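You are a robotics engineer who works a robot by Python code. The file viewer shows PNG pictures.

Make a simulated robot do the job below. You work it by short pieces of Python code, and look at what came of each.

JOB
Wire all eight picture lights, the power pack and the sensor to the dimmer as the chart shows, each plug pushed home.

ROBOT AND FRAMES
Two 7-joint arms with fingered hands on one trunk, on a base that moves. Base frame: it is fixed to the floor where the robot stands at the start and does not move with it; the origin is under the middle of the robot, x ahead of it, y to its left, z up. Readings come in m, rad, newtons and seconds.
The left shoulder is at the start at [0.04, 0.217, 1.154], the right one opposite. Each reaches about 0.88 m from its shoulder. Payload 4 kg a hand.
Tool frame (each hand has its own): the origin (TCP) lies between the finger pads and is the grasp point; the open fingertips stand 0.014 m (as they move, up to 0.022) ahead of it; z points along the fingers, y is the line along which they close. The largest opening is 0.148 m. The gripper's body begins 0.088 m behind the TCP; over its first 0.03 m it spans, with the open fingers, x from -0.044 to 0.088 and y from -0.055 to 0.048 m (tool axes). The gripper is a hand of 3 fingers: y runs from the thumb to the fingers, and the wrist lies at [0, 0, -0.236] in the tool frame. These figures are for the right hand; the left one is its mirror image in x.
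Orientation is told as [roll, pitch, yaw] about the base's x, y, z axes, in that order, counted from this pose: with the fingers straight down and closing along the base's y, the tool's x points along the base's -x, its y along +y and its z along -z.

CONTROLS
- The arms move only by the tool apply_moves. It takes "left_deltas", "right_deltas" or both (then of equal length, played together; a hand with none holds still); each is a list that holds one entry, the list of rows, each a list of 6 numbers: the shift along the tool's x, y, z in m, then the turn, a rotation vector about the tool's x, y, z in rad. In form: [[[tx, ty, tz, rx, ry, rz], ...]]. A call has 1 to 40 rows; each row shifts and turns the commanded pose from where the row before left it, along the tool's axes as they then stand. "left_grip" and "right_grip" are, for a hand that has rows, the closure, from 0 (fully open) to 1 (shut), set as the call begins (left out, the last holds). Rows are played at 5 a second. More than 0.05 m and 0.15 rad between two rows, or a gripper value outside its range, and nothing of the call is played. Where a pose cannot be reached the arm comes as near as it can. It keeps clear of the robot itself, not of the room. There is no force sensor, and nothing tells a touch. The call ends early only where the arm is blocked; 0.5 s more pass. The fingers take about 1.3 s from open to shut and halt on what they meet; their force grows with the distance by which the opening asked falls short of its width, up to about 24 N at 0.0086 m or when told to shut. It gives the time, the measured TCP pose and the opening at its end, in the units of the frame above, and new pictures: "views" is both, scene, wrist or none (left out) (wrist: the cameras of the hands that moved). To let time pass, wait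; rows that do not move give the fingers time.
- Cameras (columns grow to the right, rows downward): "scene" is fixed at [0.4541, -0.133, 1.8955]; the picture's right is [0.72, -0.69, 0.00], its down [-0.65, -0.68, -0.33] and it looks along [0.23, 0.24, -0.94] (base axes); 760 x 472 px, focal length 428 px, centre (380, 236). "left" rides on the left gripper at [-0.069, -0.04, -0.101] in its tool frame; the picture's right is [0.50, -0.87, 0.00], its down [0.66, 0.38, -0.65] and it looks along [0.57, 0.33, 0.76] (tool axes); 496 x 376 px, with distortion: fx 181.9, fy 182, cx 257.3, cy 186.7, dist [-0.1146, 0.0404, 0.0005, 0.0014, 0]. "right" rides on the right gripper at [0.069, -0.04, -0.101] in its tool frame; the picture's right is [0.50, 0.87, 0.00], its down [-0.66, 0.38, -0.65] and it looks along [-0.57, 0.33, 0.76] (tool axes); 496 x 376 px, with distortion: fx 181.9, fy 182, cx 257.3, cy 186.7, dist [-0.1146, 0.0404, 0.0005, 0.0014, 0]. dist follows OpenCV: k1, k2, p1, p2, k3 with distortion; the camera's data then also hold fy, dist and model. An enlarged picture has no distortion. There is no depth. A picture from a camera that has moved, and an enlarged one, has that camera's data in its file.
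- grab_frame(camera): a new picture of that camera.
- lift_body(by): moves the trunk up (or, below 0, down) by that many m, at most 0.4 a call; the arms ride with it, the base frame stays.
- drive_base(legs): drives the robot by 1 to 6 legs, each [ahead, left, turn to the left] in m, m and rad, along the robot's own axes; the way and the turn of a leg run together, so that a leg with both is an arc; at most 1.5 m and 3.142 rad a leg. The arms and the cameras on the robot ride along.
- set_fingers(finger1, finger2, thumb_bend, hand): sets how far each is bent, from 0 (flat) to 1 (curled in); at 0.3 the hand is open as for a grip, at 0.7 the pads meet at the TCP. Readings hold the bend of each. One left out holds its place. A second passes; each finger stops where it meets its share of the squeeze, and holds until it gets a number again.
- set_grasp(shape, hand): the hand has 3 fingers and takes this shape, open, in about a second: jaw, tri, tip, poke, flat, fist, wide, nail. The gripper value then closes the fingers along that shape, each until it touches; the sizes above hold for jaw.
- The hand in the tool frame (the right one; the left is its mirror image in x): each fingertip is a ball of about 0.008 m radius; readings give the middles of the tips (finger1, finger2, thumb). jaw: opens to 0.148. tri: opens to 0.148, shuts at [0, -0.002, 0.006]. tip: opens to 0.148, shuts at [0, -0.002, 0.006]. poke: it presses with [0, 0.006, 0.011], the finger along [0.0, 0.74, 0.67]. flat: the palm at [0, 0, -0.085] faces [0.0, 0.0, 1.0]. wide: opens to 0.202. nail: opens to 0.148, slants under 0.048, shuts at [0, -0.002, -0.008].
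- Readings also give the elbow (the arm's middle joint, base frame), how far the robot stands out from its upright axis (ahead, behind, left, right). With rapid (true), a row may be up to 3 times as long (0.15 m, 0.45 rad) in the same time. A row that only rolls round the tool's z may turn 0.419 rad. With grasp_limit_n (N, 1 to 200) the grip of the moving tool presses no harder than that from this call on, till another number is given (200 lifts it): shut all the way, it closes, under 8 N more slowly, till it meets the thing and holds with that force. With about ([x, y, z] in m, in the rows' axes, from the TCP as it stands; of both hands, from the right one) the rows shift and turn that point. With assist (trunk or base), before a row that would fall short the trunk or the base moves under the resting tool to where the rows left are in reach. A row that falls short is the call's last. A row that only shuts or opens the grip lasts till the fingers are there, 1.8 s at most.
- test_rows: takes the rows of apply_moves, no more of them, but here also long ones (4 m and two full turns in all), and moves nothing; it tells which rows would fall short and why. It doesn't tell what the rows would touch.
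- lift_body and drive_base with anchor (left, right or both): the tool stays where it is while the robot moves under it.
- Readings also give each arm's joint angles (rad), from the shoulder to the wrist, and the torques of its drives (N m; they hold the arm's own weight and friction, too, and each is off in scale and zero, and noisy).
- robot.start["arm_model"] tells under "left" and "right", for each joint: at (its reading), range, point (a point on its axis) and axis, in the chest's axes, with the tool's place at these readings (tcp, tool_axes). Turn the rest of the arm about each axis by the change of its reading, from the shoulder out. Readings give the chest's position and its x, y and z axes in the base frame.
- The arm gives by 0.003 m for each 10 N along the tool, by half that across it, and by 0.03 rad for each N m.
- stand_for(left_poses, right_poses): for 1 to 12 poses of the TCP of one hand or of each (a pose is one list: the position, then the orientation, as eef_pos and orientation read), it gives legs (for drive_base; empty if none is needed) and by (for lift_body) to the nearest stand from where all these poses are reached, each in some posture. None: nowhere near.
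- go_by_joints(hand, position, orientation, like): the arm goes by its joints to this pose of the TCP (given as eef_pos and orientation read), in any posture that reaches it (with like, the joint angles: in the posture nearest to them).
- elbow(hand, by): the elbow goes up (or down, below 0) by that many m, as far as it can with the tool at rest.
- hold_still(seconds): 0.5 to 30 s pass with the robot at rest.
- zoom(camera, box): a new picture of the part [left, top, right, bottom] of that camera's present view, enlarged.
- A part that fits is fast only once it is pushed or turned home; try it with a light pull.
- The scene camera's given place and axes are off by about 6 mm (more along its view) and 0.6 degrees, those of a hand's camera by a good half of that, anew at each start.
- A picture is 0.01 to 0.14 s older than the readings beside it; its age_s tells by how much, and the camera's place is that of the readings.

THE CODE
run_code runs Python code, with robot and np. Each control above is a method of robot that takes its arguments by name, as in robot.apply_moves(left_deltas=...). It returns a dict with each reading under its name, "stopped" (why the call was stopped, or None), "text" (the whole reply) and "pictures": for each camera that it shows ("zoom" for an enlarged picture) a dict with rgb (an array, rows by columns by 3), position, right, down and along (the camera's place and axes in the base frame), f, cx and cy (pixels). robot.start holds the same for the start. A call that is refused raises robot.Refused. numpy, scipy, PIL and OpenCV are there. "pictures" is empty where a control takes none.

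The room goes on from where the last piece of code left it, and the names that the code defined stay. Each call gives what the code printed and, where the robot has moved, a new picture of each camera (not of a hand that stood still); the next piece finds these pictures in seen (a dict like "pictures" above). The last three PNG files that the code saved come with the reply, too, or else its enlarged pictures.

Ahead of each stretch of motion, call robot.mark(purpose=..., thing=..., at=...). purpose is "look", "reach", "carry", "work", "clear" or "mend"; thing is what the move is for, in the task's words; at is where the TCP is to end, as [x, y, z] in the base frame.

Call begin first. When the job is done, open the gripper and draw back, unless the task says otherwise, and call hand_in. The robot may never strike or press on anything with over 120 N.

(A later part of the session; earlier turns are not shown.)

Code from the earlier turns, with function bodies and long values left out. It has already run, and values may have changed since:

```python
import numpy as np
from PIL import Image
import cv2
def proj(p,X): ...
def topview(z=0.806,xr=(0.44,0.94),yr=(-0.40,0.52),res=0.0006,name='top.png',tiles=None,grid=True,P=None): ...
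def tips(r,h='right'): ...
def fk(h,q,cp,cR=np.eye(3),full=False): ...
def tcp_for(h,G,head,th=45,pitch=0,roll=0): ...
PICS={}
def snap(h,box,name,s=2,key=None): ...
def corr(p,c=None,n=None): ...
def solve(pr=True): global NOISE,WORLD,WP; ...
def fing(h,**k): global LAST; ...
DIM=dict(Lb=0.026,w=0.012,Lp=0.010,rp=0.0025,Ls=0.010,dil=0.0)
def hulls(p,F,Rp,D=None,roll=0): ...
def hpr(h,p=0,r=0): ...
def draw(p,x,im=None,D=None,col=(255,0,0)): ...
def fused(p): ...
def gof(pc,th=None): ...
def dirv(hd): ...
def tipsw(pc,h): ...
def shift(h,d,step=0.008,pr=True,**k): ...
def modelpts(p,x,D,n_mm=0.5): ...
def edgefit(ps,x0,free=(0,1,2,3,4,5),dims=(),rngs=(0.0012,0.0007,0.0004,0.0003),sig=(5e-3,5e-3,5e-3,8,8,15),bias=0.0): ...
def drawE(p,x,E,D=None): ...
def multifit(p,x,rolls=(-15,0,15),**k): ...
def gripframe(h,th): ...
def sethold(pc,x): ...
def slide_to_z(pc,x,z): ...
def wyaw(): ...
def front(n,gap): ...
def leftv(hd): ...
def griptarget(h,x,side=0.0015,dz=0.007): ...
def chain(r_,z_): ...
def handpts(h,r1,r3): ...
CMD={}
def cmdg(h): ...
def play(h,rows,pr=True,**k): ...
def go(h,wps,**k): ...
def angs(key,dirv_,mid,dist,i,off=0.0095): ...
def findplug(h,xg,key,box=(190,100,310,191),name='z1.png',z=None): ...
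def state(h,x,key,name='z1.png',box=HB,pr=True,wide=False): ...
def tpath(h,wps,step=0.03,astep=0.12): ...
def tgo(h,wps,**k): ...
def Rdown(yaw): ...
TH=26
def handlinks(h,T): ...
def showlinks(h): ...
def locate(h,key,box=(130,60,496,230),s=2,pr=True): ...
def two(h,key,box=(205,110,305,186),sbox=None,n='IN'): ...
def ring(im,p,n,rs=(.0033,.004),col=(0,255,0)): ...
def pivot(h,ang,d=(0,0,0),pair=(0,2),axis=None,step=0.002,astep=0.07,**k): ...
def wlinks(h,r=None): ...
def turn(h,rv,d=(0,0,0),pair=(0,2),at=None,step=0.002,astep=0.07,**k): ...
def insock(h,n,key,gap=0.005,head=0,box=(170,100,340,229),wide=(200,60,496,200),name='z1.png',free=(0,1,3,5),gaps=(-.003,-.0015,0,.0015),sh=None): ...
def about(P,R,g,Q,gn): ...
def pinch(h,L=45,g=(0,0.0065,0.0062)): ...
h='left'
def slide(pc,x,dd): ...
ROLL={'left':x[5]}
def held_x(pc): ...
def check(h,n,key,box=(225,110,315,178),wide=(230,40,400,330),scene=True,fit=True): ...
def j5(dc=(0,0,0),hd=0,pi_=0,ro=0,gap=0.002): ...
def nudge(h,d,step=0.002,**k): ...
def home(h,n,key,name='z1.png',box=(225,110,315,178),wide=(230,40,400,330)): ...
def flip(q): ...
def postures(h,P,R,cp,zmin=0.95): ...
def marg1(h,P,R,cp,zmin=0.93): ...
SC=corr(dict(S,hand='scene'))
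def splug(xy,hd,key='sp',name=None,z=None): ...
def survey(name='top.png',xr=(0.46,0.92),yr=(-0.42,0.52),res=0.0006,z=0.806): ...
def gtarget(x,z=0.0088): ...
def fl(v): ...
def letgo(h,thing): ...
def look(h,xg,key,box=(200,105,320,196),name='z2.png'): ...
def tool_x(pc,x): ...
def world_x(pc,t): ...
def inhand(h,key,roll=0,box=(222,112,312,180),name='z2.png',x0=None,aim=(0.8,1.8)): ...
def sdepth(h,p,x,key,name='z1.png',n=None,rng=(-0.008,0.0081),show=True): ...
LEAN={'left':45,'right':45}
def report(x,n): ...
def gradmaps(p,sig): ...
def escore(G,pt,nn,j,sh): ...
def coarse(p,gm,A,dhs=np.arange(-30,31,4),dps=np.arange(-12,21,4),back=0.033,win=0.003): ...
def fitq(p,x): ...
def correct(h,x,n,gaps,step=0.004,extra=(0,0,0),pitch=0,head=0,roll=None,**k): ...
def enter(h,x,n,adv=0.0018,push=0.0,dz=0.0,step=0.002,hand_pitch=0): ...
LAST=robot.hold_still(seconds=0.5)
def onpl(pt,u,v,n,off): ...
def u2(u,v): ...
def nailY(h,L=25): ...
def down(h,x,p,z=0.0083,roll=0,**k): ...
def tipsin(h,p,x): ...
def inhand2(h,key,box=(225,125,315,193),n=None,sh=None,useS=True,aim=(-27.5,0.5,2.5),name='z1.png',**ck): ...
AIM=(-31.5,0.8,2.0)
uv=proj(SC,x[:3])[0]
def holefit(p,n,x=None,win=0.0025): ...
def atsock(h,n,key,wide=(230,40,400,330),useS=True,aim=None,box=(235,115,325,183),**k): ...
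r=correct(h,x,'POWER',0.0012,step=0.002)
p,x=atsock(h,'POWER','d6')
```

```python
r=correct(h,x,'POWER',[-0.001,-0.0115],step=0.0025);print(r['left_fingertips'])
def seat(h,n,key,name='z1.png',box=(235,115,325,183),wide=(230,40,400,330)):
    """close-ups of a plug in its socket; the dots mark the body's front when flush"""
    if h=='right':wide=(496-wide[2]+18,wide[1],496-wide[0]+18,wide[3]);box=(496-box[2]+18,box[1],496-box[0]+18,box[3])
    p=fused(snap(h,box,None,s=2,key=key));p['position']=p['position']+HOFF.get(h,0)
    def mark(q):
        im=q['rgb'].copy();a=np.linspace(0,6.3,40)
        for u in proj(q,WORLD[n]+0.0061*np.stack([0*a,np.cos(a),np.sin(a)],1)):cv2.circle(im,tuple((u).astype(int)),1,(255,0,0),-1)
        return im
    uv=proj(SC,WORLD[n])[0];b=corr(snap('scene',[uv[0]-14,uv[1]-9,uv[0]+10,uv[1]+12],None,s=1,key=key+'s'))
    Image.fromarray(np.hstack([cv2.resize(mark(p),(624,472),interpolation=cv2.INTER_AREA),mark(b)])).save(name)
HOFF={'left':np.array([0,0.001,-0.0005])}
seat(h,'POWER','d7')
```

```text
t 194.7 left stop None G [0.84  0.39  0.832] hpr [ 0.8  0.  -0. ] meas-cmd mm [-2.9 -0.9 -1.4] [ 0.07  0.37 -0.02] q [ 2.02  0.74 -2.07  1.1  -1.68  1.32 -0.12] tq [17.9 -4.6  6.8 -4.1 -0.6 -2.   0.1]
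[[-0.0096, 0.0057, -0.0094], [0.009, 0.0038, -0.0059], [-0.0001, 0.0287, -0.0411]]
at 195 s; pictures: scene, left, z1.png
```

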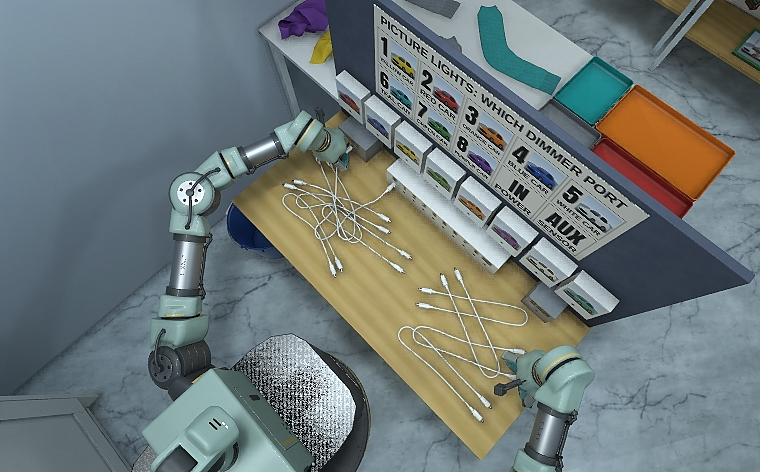

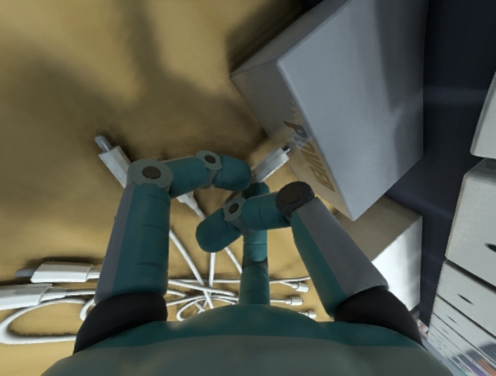

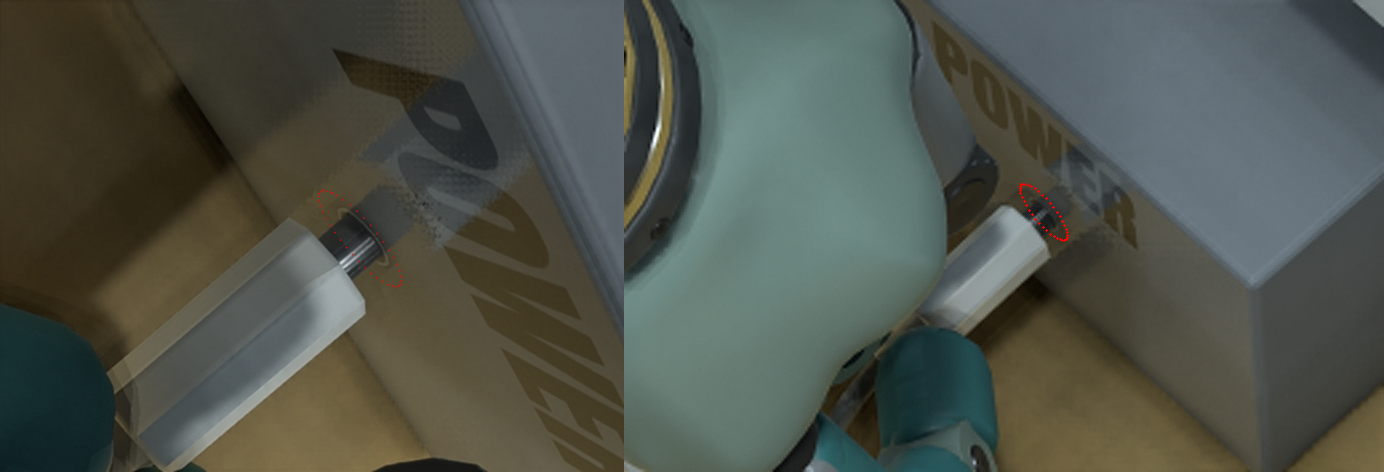

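```python
r=nudge(h,(0.008,0.0005,0.0),step=0.0025)
seat(h,'POWER','d8')
```

```text
t 195.9 left stop None G [0.845 0.393 0.831] hpr [ 0.8  0.5 -0.1] meas-cmd mm [-5.8  1.7 -2.8] [ 0.01  0.78 -0.11] q [ 2.    0.72 -2.07  1.05 -1.66  1.34 -0.16] tq [19.3 -5.3  7.3 -4.9 -1.1 -3.4  0.1]
[[-0.0088, 0.009, -0.0078], [0.0098, 0.0073, -0.0045], [0.0001, 0.0276, -0.0394]]
at 196 s; pictures: scene, left, z1.png
```

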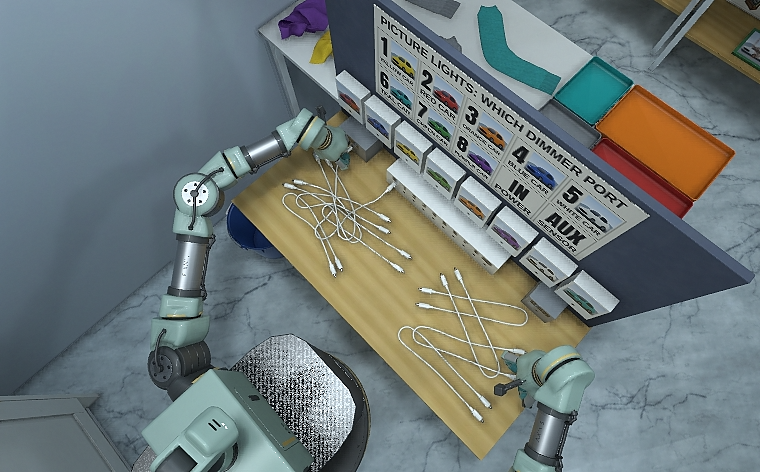

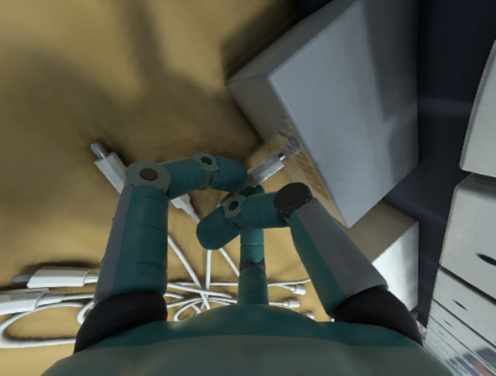

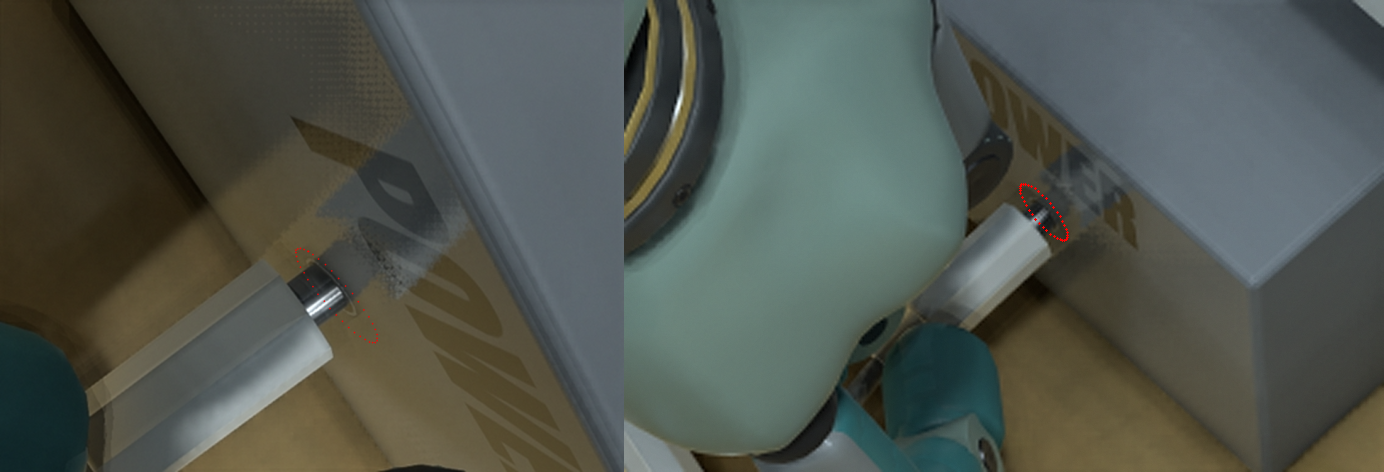

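```python
def force(h,q,t,t0,Fp=None):
    P,R,pts,axs=fk(h,np.array(q),np.array(LAST['chest position']),full=True);J=np.cross(axs,P-pts);dt=np.array(t)-np.array(t0);w=1/np.array([.6,.6,.4,.35,.12,.12,.1])
    return np.linalg.lstsq(J*w[:,None],dt*w,rcond=None)[0].round(1)
z0=[17.,-0.4,6.2,-2.2,-0.7,0.,0.2]
print('IN n9',force(h,[1.9,0.65,-2.21,1.84,-2.84,1.08,1.45],[17.9,-1.,7.4,-4.4,-1.5,-0.2,0.2],z0),'n10',force(h,[1.9,0.65,-2.2,1.82,-2.83,1.07,1.44],[18.3,-1.,7.4,-4.6,-1.6,-0.3,0.2],z0),'n11',force(h,[1.89,0.65,-2.2,1.8,-2.81,1.06,1.43],[19.1,-0.5,7.7,-6.4,-2.,-0.3,0.1],z0))
z0=[17.85,-2.6,5.9,-2.8,-0.25,-0.5,0.1]
print('now d7',force(h,[2.02,0.74,-2.07,1.1,-1.68,1.32,-0.12],[17.9,-4.6,6.8,-4.1,-0.6,-2.,0.1],z0),'d8',force(h,LAST['left_joint angles'],LAST['left_joint torques'],z0))
p=fused(PICS['d8']);b=corr(snap('scene',[uv[0]-20,uv[1]-12,uv[0]+16,uv[1]+14],None,s=2,key='d8s'))
x0=np.r_[WORLD['POWER']-[0.0045,0,0],0,0,ROLL[h]]
e,sc=holefit(p,'POWER',x0,win=0.004);p['position']=p['position']+e;es,ss=holefit(b,'POWER',x0,win=0.0018);b['position']=b['position']+es;print(e,sc,es,ss)
x,D,e,E=multifit([p,b],x0,sig=(1e-3,1e-3,1e-3,4,4,30));report(x,'POWER');print(e[:2]);tipsin(h,p,x)
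Image.fromarray(ring(drawE(p,x,E[0]),p,'POWER')).save('z1.png');Image.fromarray(ring(drawE(b,x,E[1]),b,'POWER')).save('z2.png')
```

```text
IN n9 [ 8.  -0.6 -0.3] n10 [ 9.  -0.8 -0.2] n11 [14.   0.1 -0.7]
now d7 [ 8.8 -0.5 -0.8] d8 [16.2  0.3 -0.4]
[-0.  0. -0.] 170.6272296253902 [0. 0. 0.] 91.48640637696526
tip-socket [ 5.5 -0.1  0.2] F-socket [-3.7  0.2 -0.8] head,pitch -1.5 -6.6
(0.49, [135, 107])
tips in plug frame [[-30.5, 11.0, 4.9], [-28.5, -7.7, 2.4]]
at 196 s; pictures: z1.png, z2.png
```

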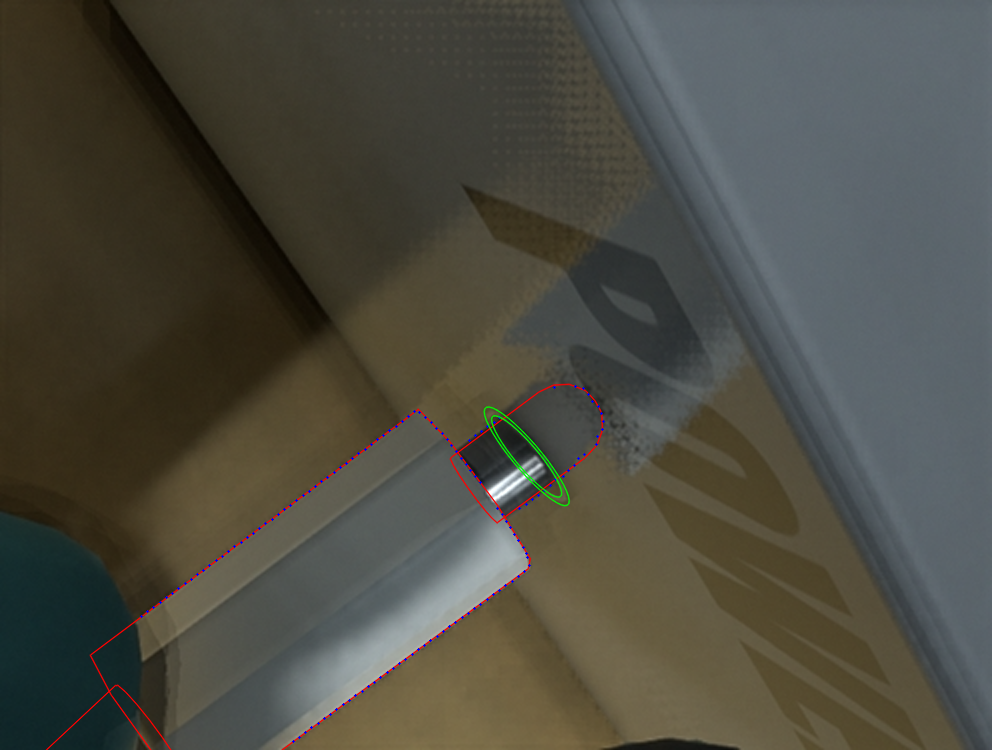

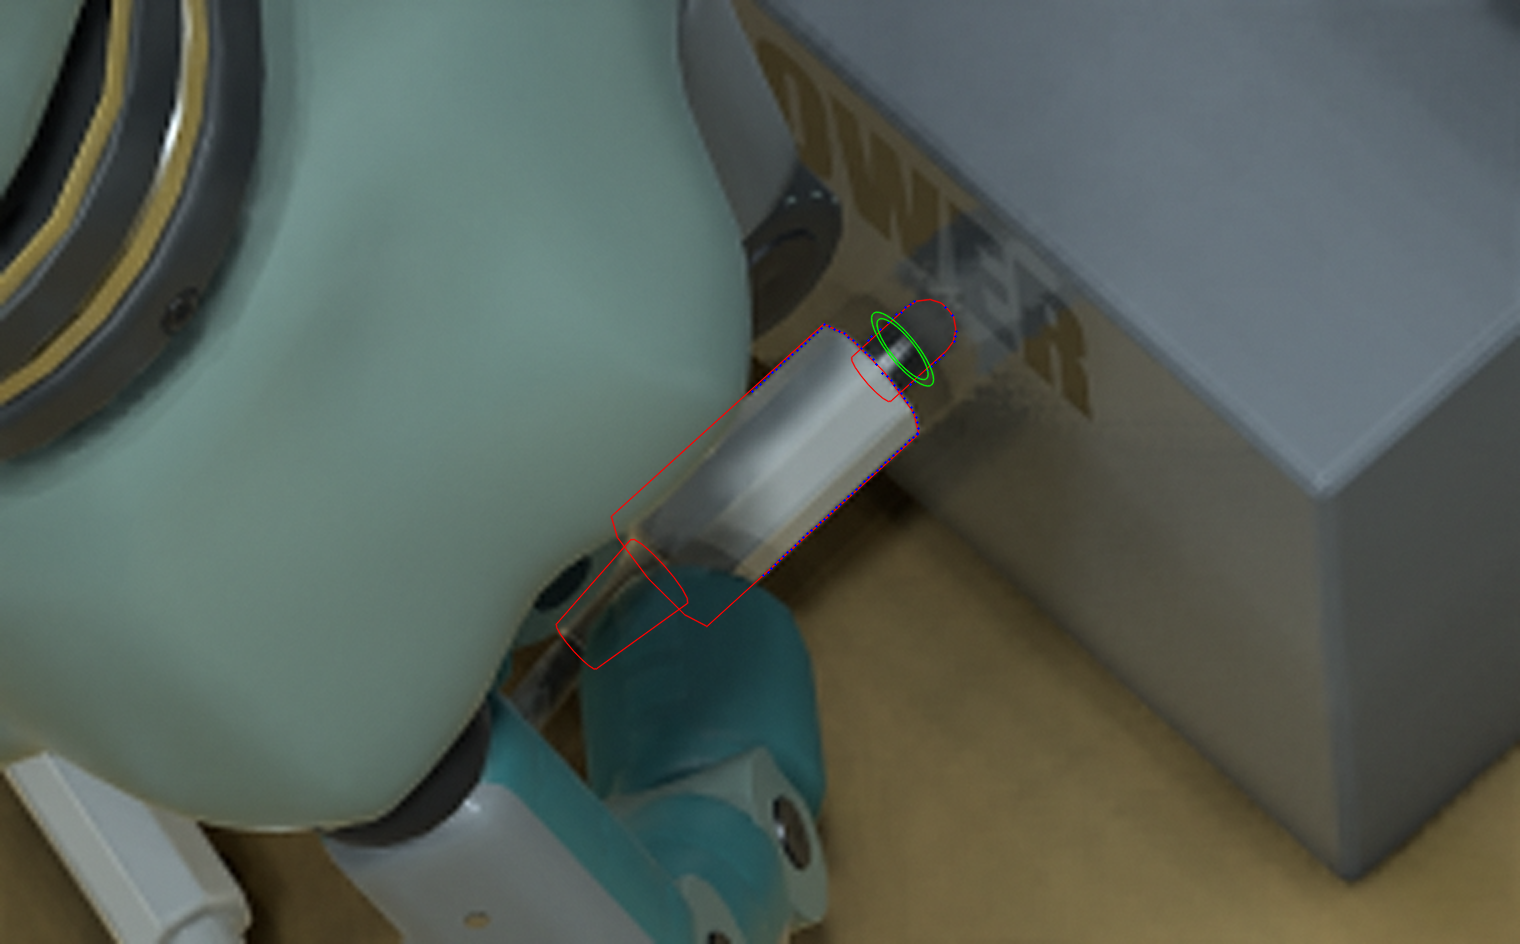

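```python
r=nudge(h,(0.0,-0.0007,0.0038),step=0.0015);print('force',force(h,r['left_joint angles'],r['left_joint torques'],z0))
def socketed(h,n,key,gap=0.002,box=(230,122,320,190),name='z1.png'):
    """pose of a plug that is in its socket, from both cameras"""
    if h=='right':box=(496-box[2]+18,box[1],496-box[0]+18,box[3])
    p=fused(snap(h,box,None,s=2,key=key));p['position']=p['position']+HOFF.get(h,0);uv=proj(SC,WORLD[n])[0];b=corr(snap('scene',[uv[0]-20,uv[1]-12,uv[0]+16,uv[1]+14],None,s=2,key=key+'s'))
    b['position']=b['position']+SOFF.get(n,0);R_=[]
    for g in(0,0.0015,0.003,0.0045,0.006):
        a=edgefit(p,np.r_[WORLD[n]-g*dirv(wyaw()),wyaw(),0,ROLL[h]],free=(0,1,3,5),sig=(1e-3,1e-3,1e-3,4,4,30));R_.append((fitq(p,a[0]),a[0]))
    q,x=max(R_,key=lambda a:a[0]);print('hand view: F-socket',((x[:3]-WORLD[n])*1e3).round(1),'head',round(x[3]-wyaw(),1),'score',round(q))
    def mark(q):
        im=q['rgb'].copy();a=np.linspace(0,6.3,40)
        for u in proj(q,WORLD[n]+0.0061*np.stack([0*a,np.cos(a),np.sin(a)],1)):cv2.circle(im,tuple((u).astype(int)),2,(255,0,0),-1)
        return im
    im=mark(b);c=proj(b,WORLD[n])[0].astype(int);im=im[max(0,c[1]-280):c[1]+430,max(0,c[0]-560):c[0]+290]
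    Image.fromarray(np.hstack([cv2.resize(mark(p),(740,560),interpolation=cv2.INTER_AREA),cv2.resize(im,(int(im.shape[1]*560/im.shape[0]),560),interpolation=cv2.INTER_AREA)])).save(name)
    return p,x
SOFF={'POWER':np.array([.0003,.0003,.0001])}
p,x=socketed(h,'POWER','d9')
```

```text
t 196.9 left stop None G [0.85  0.391 0.834] hpr [0.8 0.3 0.2] meas-cmd mm [-1.5  0.8 -3.4] [0.01 0.65 0.17] q [ 2.01  0.71 -2.06  1.04 -1.66  1.34 -0.17] tq [19.6 -4.3  6.8 -3.6 -0.7 -2.6  0.2]
[[-0.0096, 0.0071, -0.008], [0.0095, 0.0071, -0.0043], [-0.0003, 0.0286, -0.0412]]
force [10.8 -0.5  0.3]
hand view: F-socket [0.1 0.2 0. ] head -0.4 score 1266
at 197 s; pictures: scene, left, z1.png
```

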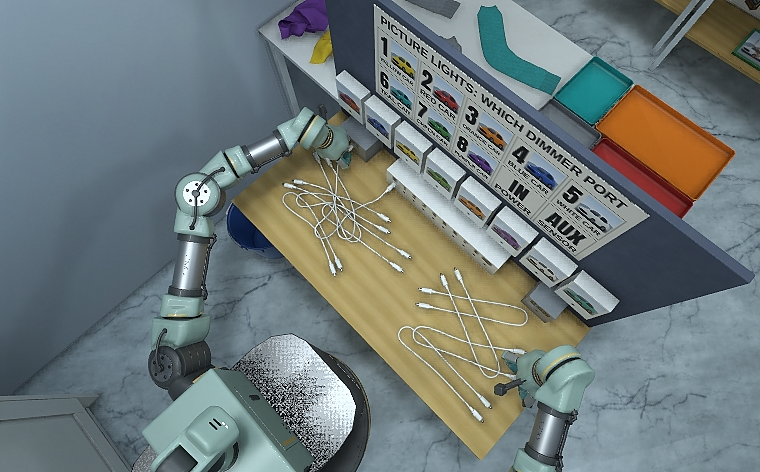

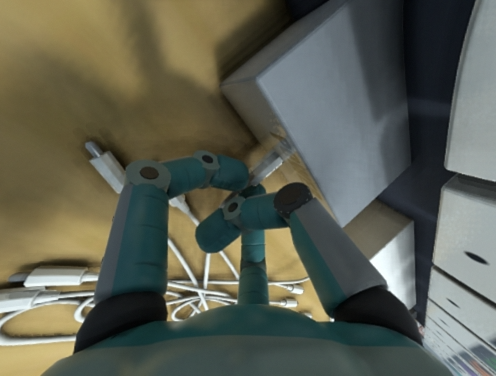

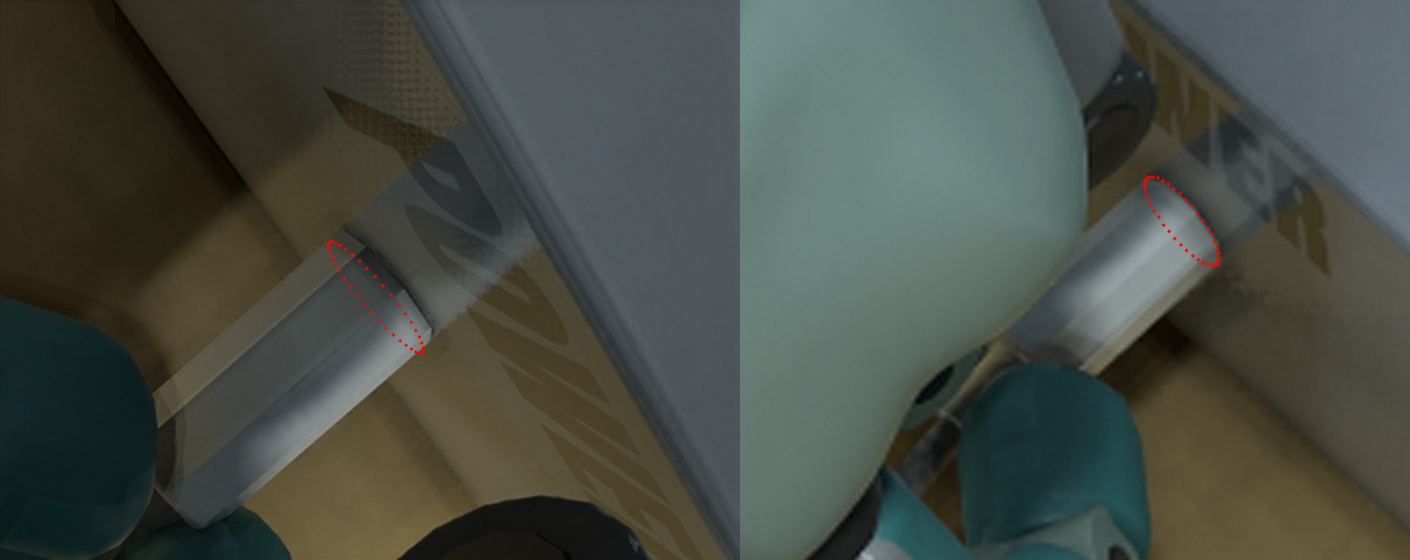

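```python
r=nudge(h,(0.0025,0,0.0004),step=0.0025);print('force',force(h,r['left_joint angles'],r['left_joint torques'],z0))
robot.mark(purpose='work',thing='light pull on the plug in the power pack',at=fl(CMD[h][0]-[0.014,0,0.003]))
r=nudge(h,(-0.0148,0,-0.004),step=0.005);print('force',force(h,r['left_joint angles'],r['left_joint torques'],z0))
p,x=socketed(h,'POWER','d10')
```

```text
t 197.7 left stop None G [0.85  0.392 0.834] hpr [0.8 0.3 0. ] meas-cmd mm [-3.7  1.2 -3.4] [0.07 0.65 0.05] q [ 2.    0.71 -2.06  1.03 -1.66  1.34 -0.17] tq [19.  -5.2  7.1 -4.4 -0.8 -3.   0.1]
[[-0.0091, 0.0073, -0.0081], [0.0095, 0.0071, -0.0043], [-0.0003, 0.0286, -0.0412]]
force [13.6 -0.4 -0.4]
t 199.0 left stop None G [0.841 0.392 0.831] hpr [ 0.8 -0.2  0.1] meas-cmd mm [ 2.   1.6 -2.5] [0.01 0.07 0.13] q [ 2.02  0.75 -2.07  1.12 -1.69  1.32 -0.11] tq [17.7 -2.1  5.4 -2.4 -0.   0.2  0.1]
[[-0.0094, 0.0024, -0.0097], [0.0096, 0.0013, -0.007], [-0.0004, 0.0278, -0.0397]]
force [-3.8  0.1  0.2]
hand view: F-socket [0.6 1.5 0. ] head 0.4 score 1827
at 199 s; pictures: scene, left, z1.png
```

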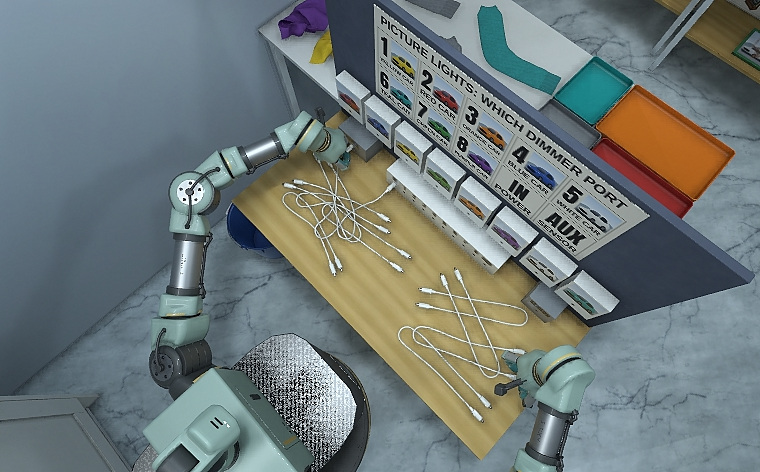

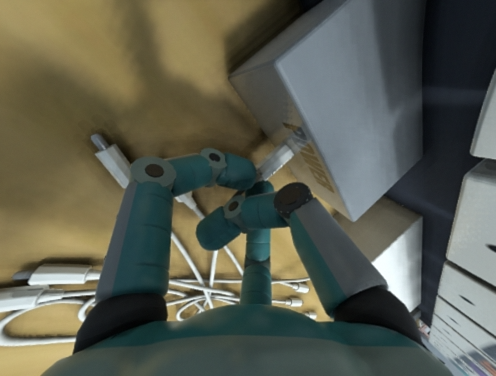

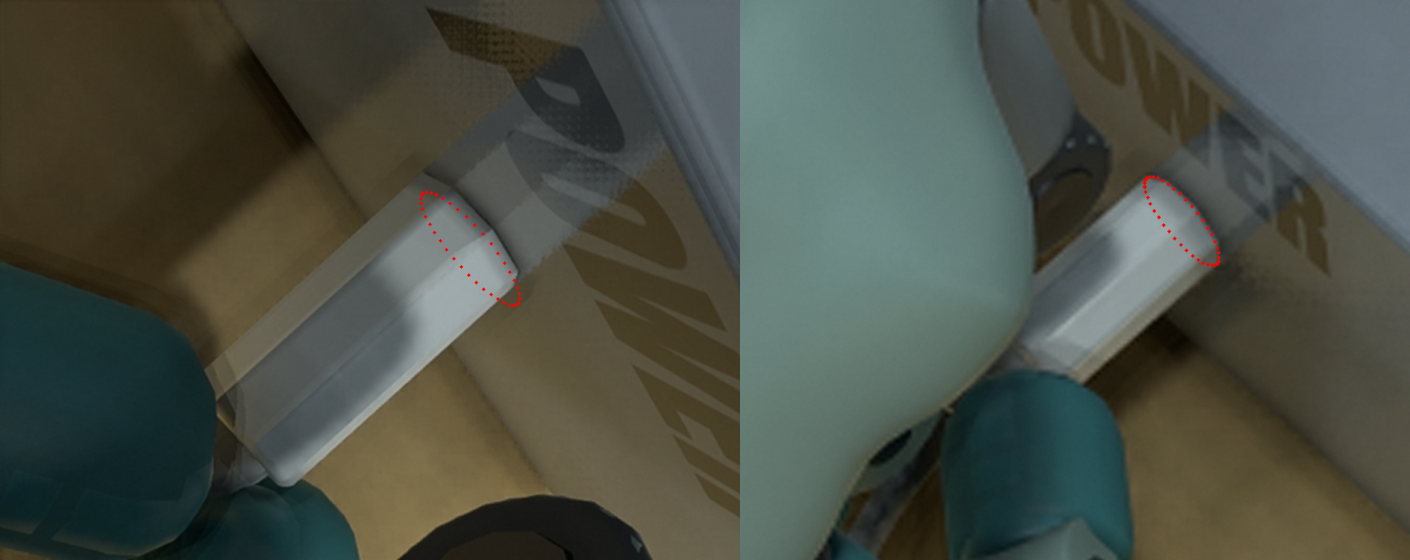

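```python
def topview2(name,xr,yr,res,z=0.805,n=None):
    """top view from sharp tiles of the scene camera"""
    c=np.array([[a,b_,z] for a in xr for b_ in yr]);uv=proj(SC,c);u0,v0=np.floor(uv.min(0))-2;u1,v1=np.ceil(uv.max(0))+2;tiles=[]
    xs=np.arange(xr[0],xr[1]+.01,.01);ys=np.arange(yr[0],yr[1]+.01,.01);g=proj(SC,np.array([[a,b_,z] for a in xs for b_ in ys]))
    for u in np.arange(u0,u1,120):
        for v in np.arange(v0,v1,73):
            if ((g[:,0]>u-4)&(g[:,0]<u+131)&(g[:,1]>v-4)&(g[:,1]<v+83)).any():tiles.append([min(u,633),min(v,393),min(u,633)+127,min(v,393)+79])
    return topview(z=z,name=name,xr=xr,yr=yr,res=res,tiles=tiles,P=lambda p:corr(dict(p,hand='scene')))
TV=topview2('top.png',(0.50,0.87),(-0.02,0.50),0.00034)
```

```text
at 199 s; pictures: top.png
```

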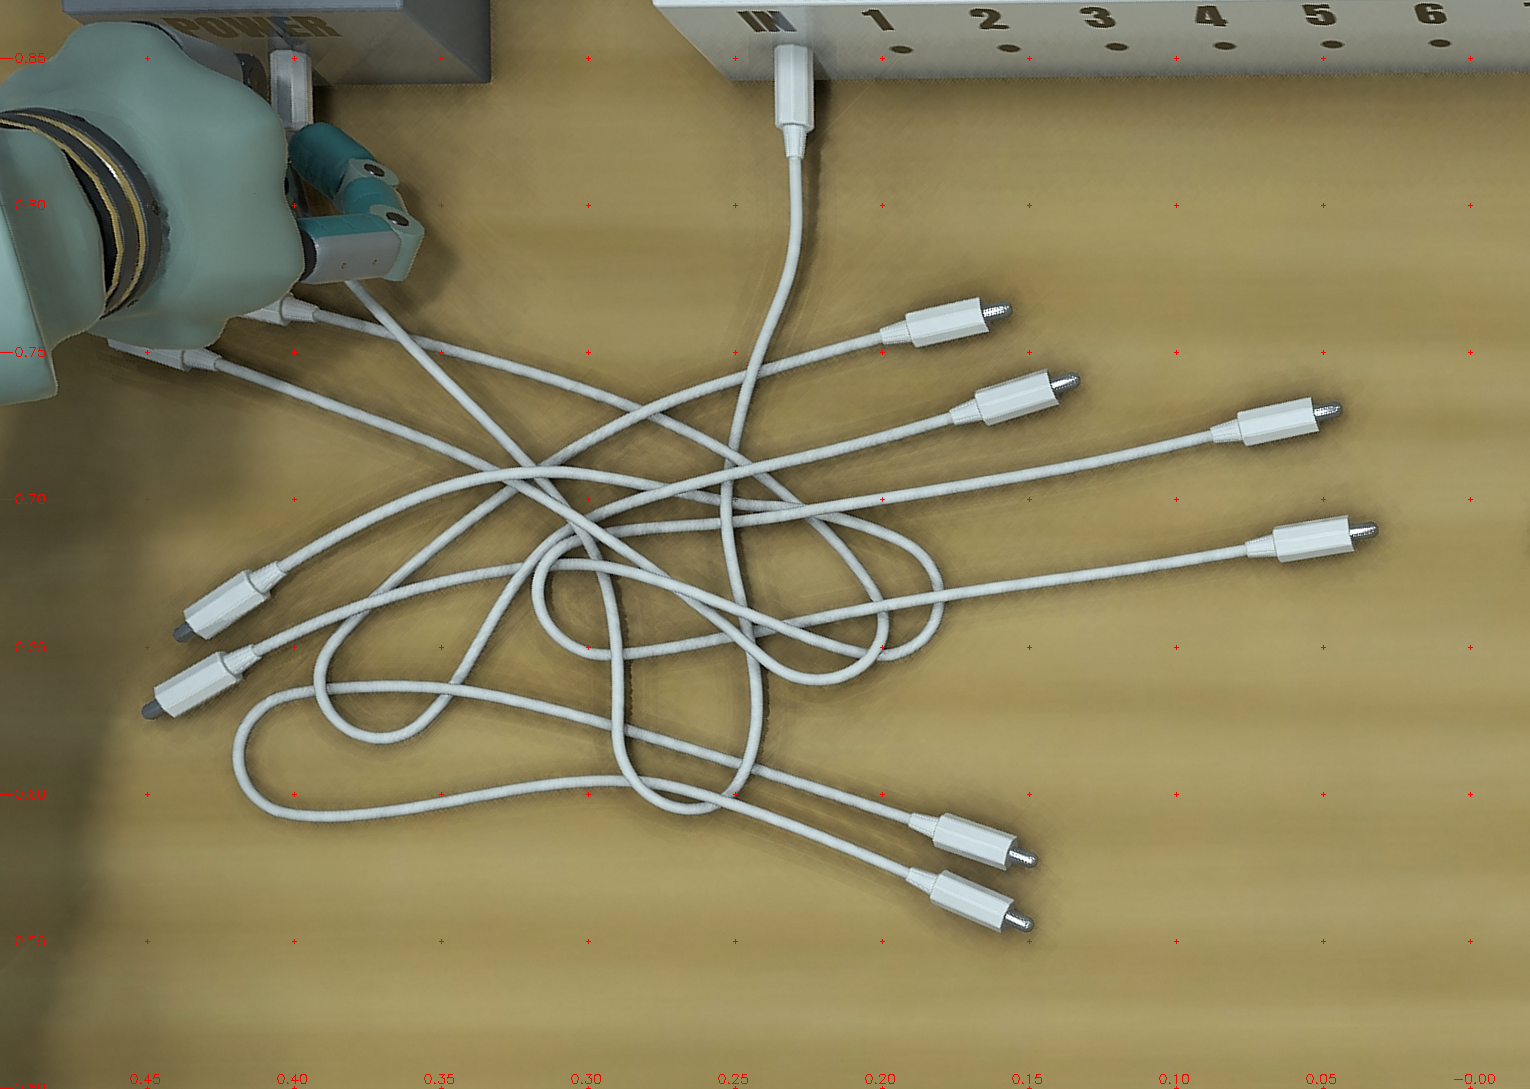

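```python
TV=topview2('top.png',(0.585,0.765),(0.165,0.405),0.00016,z=0.807)
```

```text
at 199 s; pictures: top.png
```

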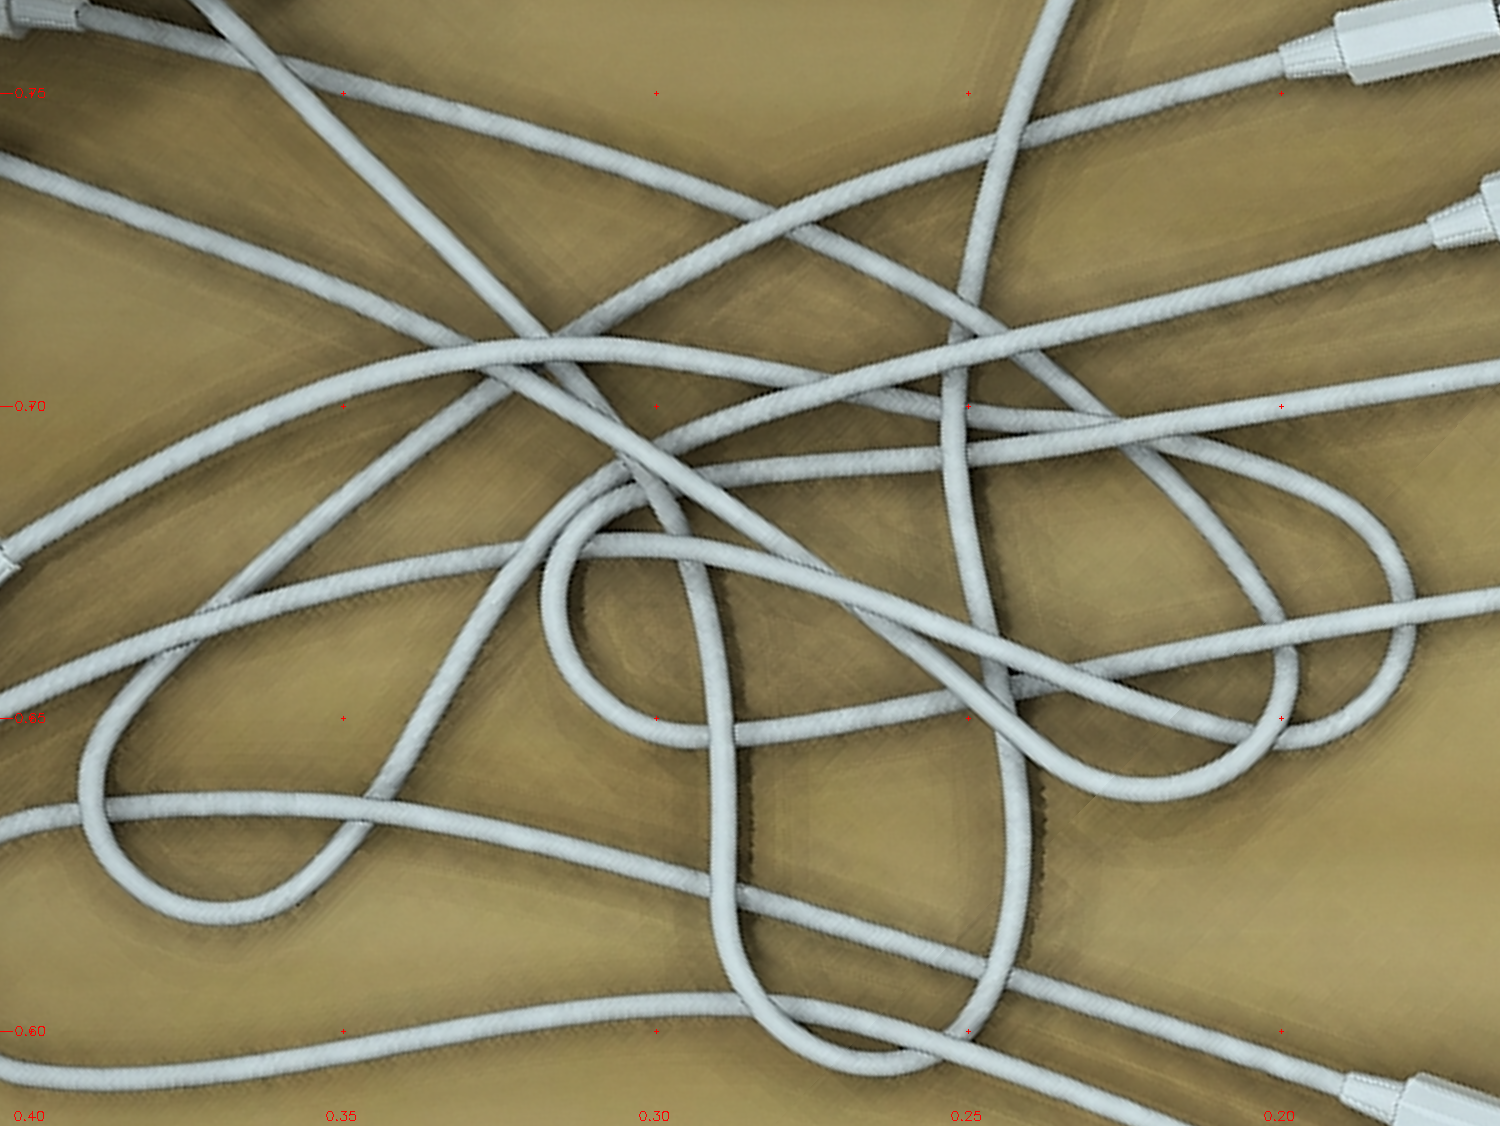

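```python
PL={}
for k,(xy,hd) in dict(A1=((0.657,0.434),122),A2=((0.631,0.445),115),D1=((0.763,0.166),-80),D2=((0.739,0.142),-73),E1=((0.729,0.052),-80),E2=((0.688,0.04),-84),F1=((0.580,0.156),-108),F2=((0.559,0.158),-112)).items():
    print(k,end=' ');PL[k],im=splug(xy,hd)
def foot(name,keys,xr,yr,res,back=0.031,r=0.018):
    topview2(name,xr,yr,res);im=np.array(Image.open(name));uv=lambda X:(int((yr[1]-X[1])/res),int((xr[1]-X[0])/res))
    for k in keys:
        x=PL[k];u=dirv(x[3]);l=leftv(x[3]);cv2.putText(im,k,uv(x[:3]+0.015*u),0,0.6,(255,255,0),2)
        for s in(1,-1):
            a=x[:3]-back*u+s*r*.866*l;b_=a-0.0134*u+s*0.017*l
            cv2.circle(im,uv(a),int(0.007/res),(255,0,0),1,cv2.LINE_AA);cv2.circle(im,uv(b_),int(0.008/res),(0,160,255),1,cv2.LINE_AA);cv2.line(im,uv(a),uv(b_),(255,0,0),1)
    Image.fromarray(im).save(name)
foot('top.png',list(PL),(0.52,0.82),(0.0,0.50),0.00034)
```

```text
A1 scene plug [0.6572, 0.4322, 0.8074, 124.0765, 0.0, -23.5904] (0.59, [139])
A2 scene plug [0.631, 0.4423, 0.8074, 119.8463, 0.0, -20.6399] (0.63, [140])
D1 scene plug [0.7625, 0.1655, 0.8074, -77.2434, 0.0, -26.7805] (1.12, [134])
D2 scene plug [0.7377, 0.143, 0.8074, -72.9445, 0.0, -20.4716] (0.26, [141])
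E1 scene plug [0.7286, 0.0536, 0.8074, -78.2526, 0.0, 15.3126] (1.3, [139])
E2 scene plug [0.6882, 0.0416, 0.8074, -80.998, 0.0, -25.4039] (0.26, [135])
F1 scene plug [0.5797, 0.1559, 0.8074, -108.8471, 0.0, -7.6634] (0.32, [129])
F2 scene plug [0.5585, 0.1573, 0.8074, -113.3343, 0.0, -9.0191] (0.34, [124])
at 199 s; pictures: top.png
```

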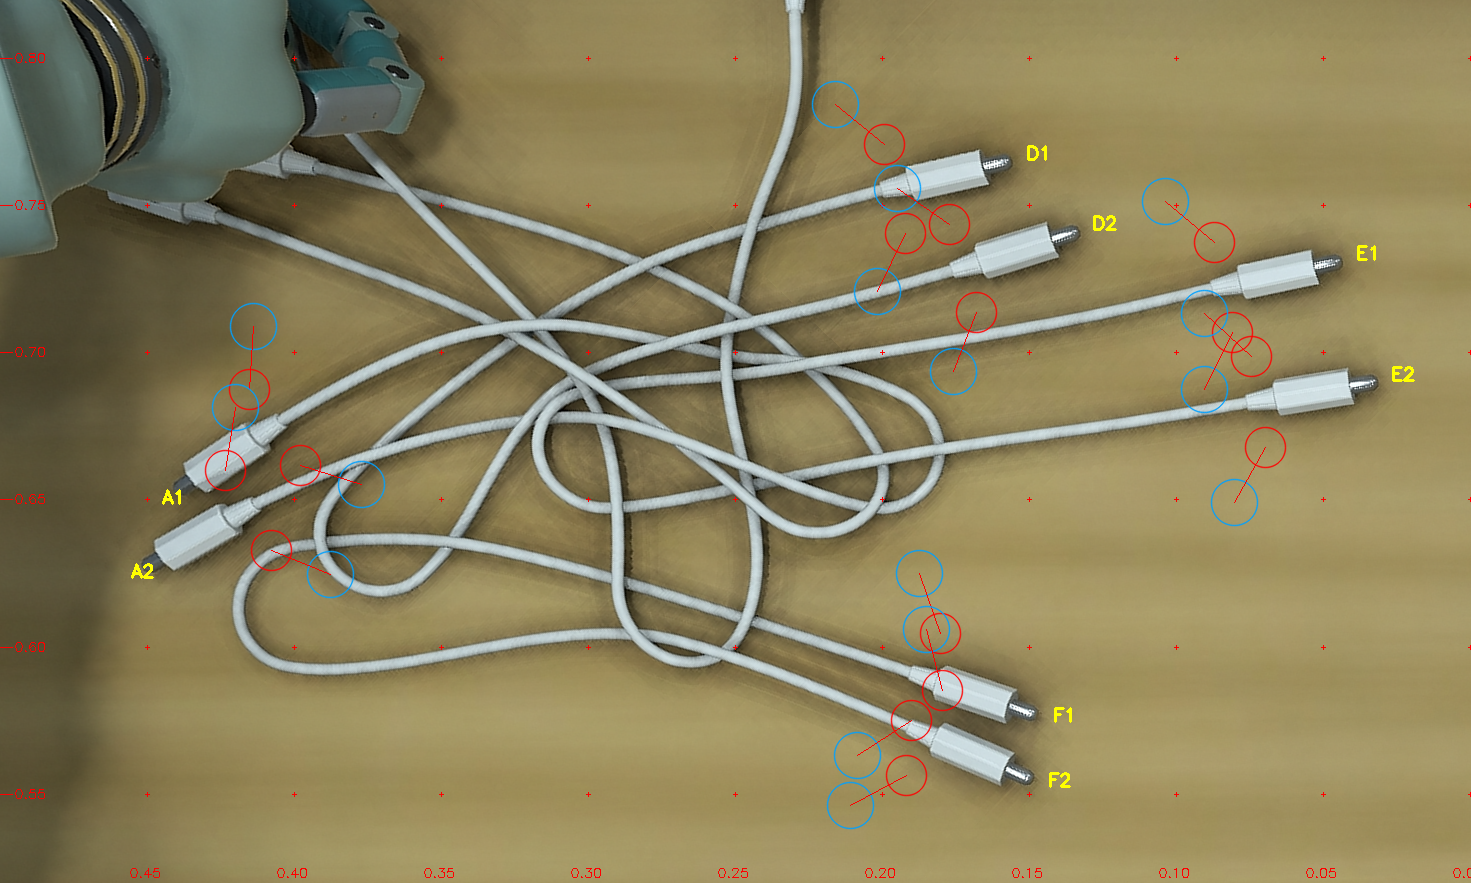

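```python
VPRE=0.885
def release(h,thing,back=0.022,up=0.034):
    nailY(h,LEAN[h]);G,e=cmdg(h);robot.mark(purpose='clear',thing=thing,at=fl(CMD[h][0]+[-back,0,up]))
    fing(h,finger1=0.64,finger2=0.64)
    return go(h,[(G+[-0.005,0,0.008],*e,0.008),(G+[-back,0,up],*e,0.016)],pr=False)
def unwrap(a,ref):return ref+(a-ref+180)%360-180
def hover(h,x,thing,L=25,via=(),zup=0.034,head=None,tuck=True):
    nailY(h,L);G=gtarget(x,0.0083);hd=x[3] if head is None else head;robot.mark(purpose='reach',thing=thing,at=fl(tcp_for(h,G,hd,TH)[0]))
    G0,e0=cmdg(h);Gh=G+[0,0,zup]-0.004*dirv(hd);zz=max(G0[2],Gh[2])+0.015
    mid=(np.r_[(G0[:2]+Gh[:2])/2-[0.015,0],zz],(e0[0]+hd)/2,e0[1]/2,e0[2]/2,0.035)
    r=go(h,(list(via) or [mid])+[(Gh,hd,0,0,0.03)],**{h+'_grip':VPRE});
    if tuck:
        if max(abs(np.array(r[h+'_fingertips'])[:,2]+0.008))>0.0025 or abs(r[h+'_fingertips'][2][1]+0.0165)>0.003:
            tips(r,h);globals()['LAST']=robot.hold_still(seconds=0.5)
        tips(LAST,h);r=fing(h,thumb_bend=1.0)
    print('elbow',r[h+'_elbow']);return r
GBK=0.0298
release(h,'plug in the power pack')
r=hover(h,PL['D1'],'first plug of the cable for port 1');print(r['left_fingertips'])
p,x=look(h,PL['D1'],'e1',box=(205,105,325,196),name='z1.png');t=tipsin(h,p,x)
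```

```text
bend [0.65, 0.64, 1.0] r [0.018 0.02  0.028] z [ 0.005  0.006 -0.038] pair dist 0.0496
t 204.4 left stop None G [0.756 0.198 0.843] hpr [-77.2   0.2  -0.3] meas-cmd mm [ 0.5 -0.4 -0.7] [ 0.02  0.19 -0.34] q [ 1.94  0.57 -1.88  1.1  -1.39  1.6  -1.37] tq [18.5 -0.2  6.  -2.2  0.2 -0.2  0.2]
bend [0.71, 0.71, 0.59] r [0.015 0.016 0.017] z [-0.008 -0.008 -0.008] pair dist 0.0276
bend [0.71, 0.71, 1.0] r [0.015 0.016 0.026] z [-0.008 -0.008 -0.037] pair dist 0.0371
elbow [0.4753, 0.3901, 1.0322]
[[-0.0132, 0.0076, -0.0084], [0.0139, 0.0075, -0.0081], [0.0001, 0.0264, -0.0375]]
hand plug [0.7635, 0.1655, 0.8074, -77.15, 0.0, 17.4802] (1.59, [162]) vs guess [0.9 0.  0.  0.1 0.  0. ]
tips in plug frame [[-34.1, 13.0, 34.1], [-33.9, -14.1, 34.0]]
at 206 s; pictures: scene, left, z1.png
```

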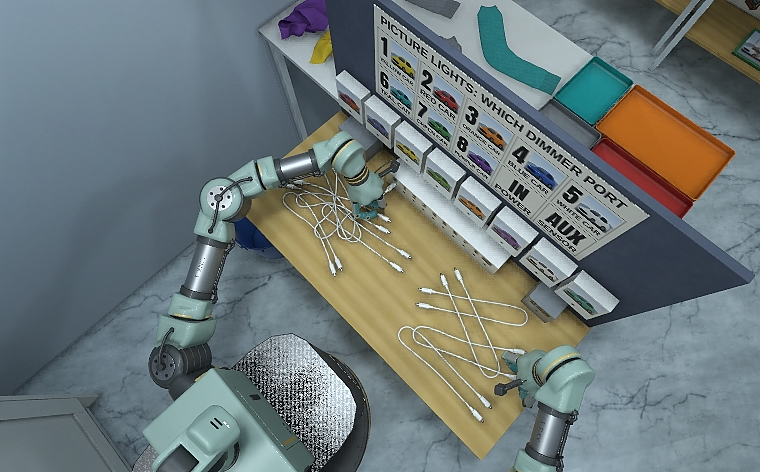

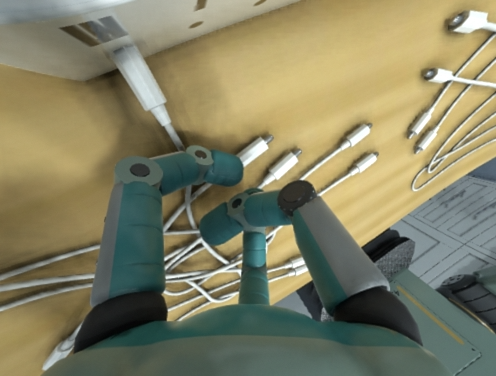

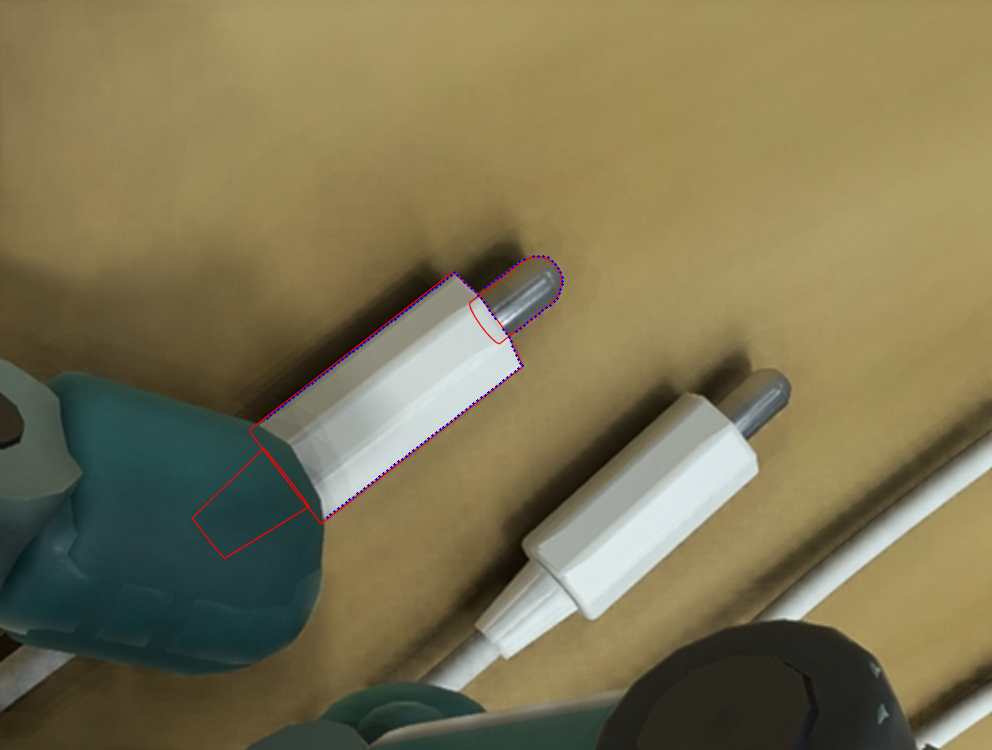

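```python
def down(h,x,p,z=0.0072,roll=0,**k):
    Gc,ec=cmdg(h);Gm,em=gof(p);off=0.7*(Gc-Gm);off[2]=0.5*off[2]+0.0006;eo=0.7*(ec-em);G=gtarget(x,z)+off;a=(unwrap(x[3],ec[0])+eo[0],eo[1],roll+eo[2])
    t0=np.array(LAST[h+'_joint torques']);r=go(h,[(G+[0,0,0.012],*a,0.012),(G+[0,0,0.003],*a,0.005),(G,*a,0.002)],**k)
    print('force',force(h,r[h+'_joint angles'],r[h+'_joint torques'],t0),r[h+'_fingertips'][:2]);return r
r=down(h,x,p)
p,x=look(h,x,'e2',box=(215,115,325,198),name='z1.png');t=tipsin(h,p,x)
```

```text
t 207.3 left stop None G [0.759 0.195 0.811] hpr [-77.2   0.    0.2] meas-cmd mm [2.9 1.  1.4] [-0.    0.2  -0.01] q [ 1.9   0.58 -1.9   1.14 -1.37  1.5  -1.33] tq [14.9 -1.5  4.1 -1.8  0.1 -0.   0.1]
force [ 0.4 -1.3 -6.4] [[-0.0155, 0.0064, -0.0083], [0.0139, 0.0075, -0.0081]]
hand plug [0.7648, 0.166, 0.8074, -77.8947, 0.0, 10.7505] (1.18, [149]) vs guess [ 1.4  0.5  0.  -0.7  0.  -0. ]
tips in plug frame [[-29.0, 15.9, 3.0], [-29.5, -13.5, 2.2]]
at 208 s; pictures: scene, left, z1.png
```

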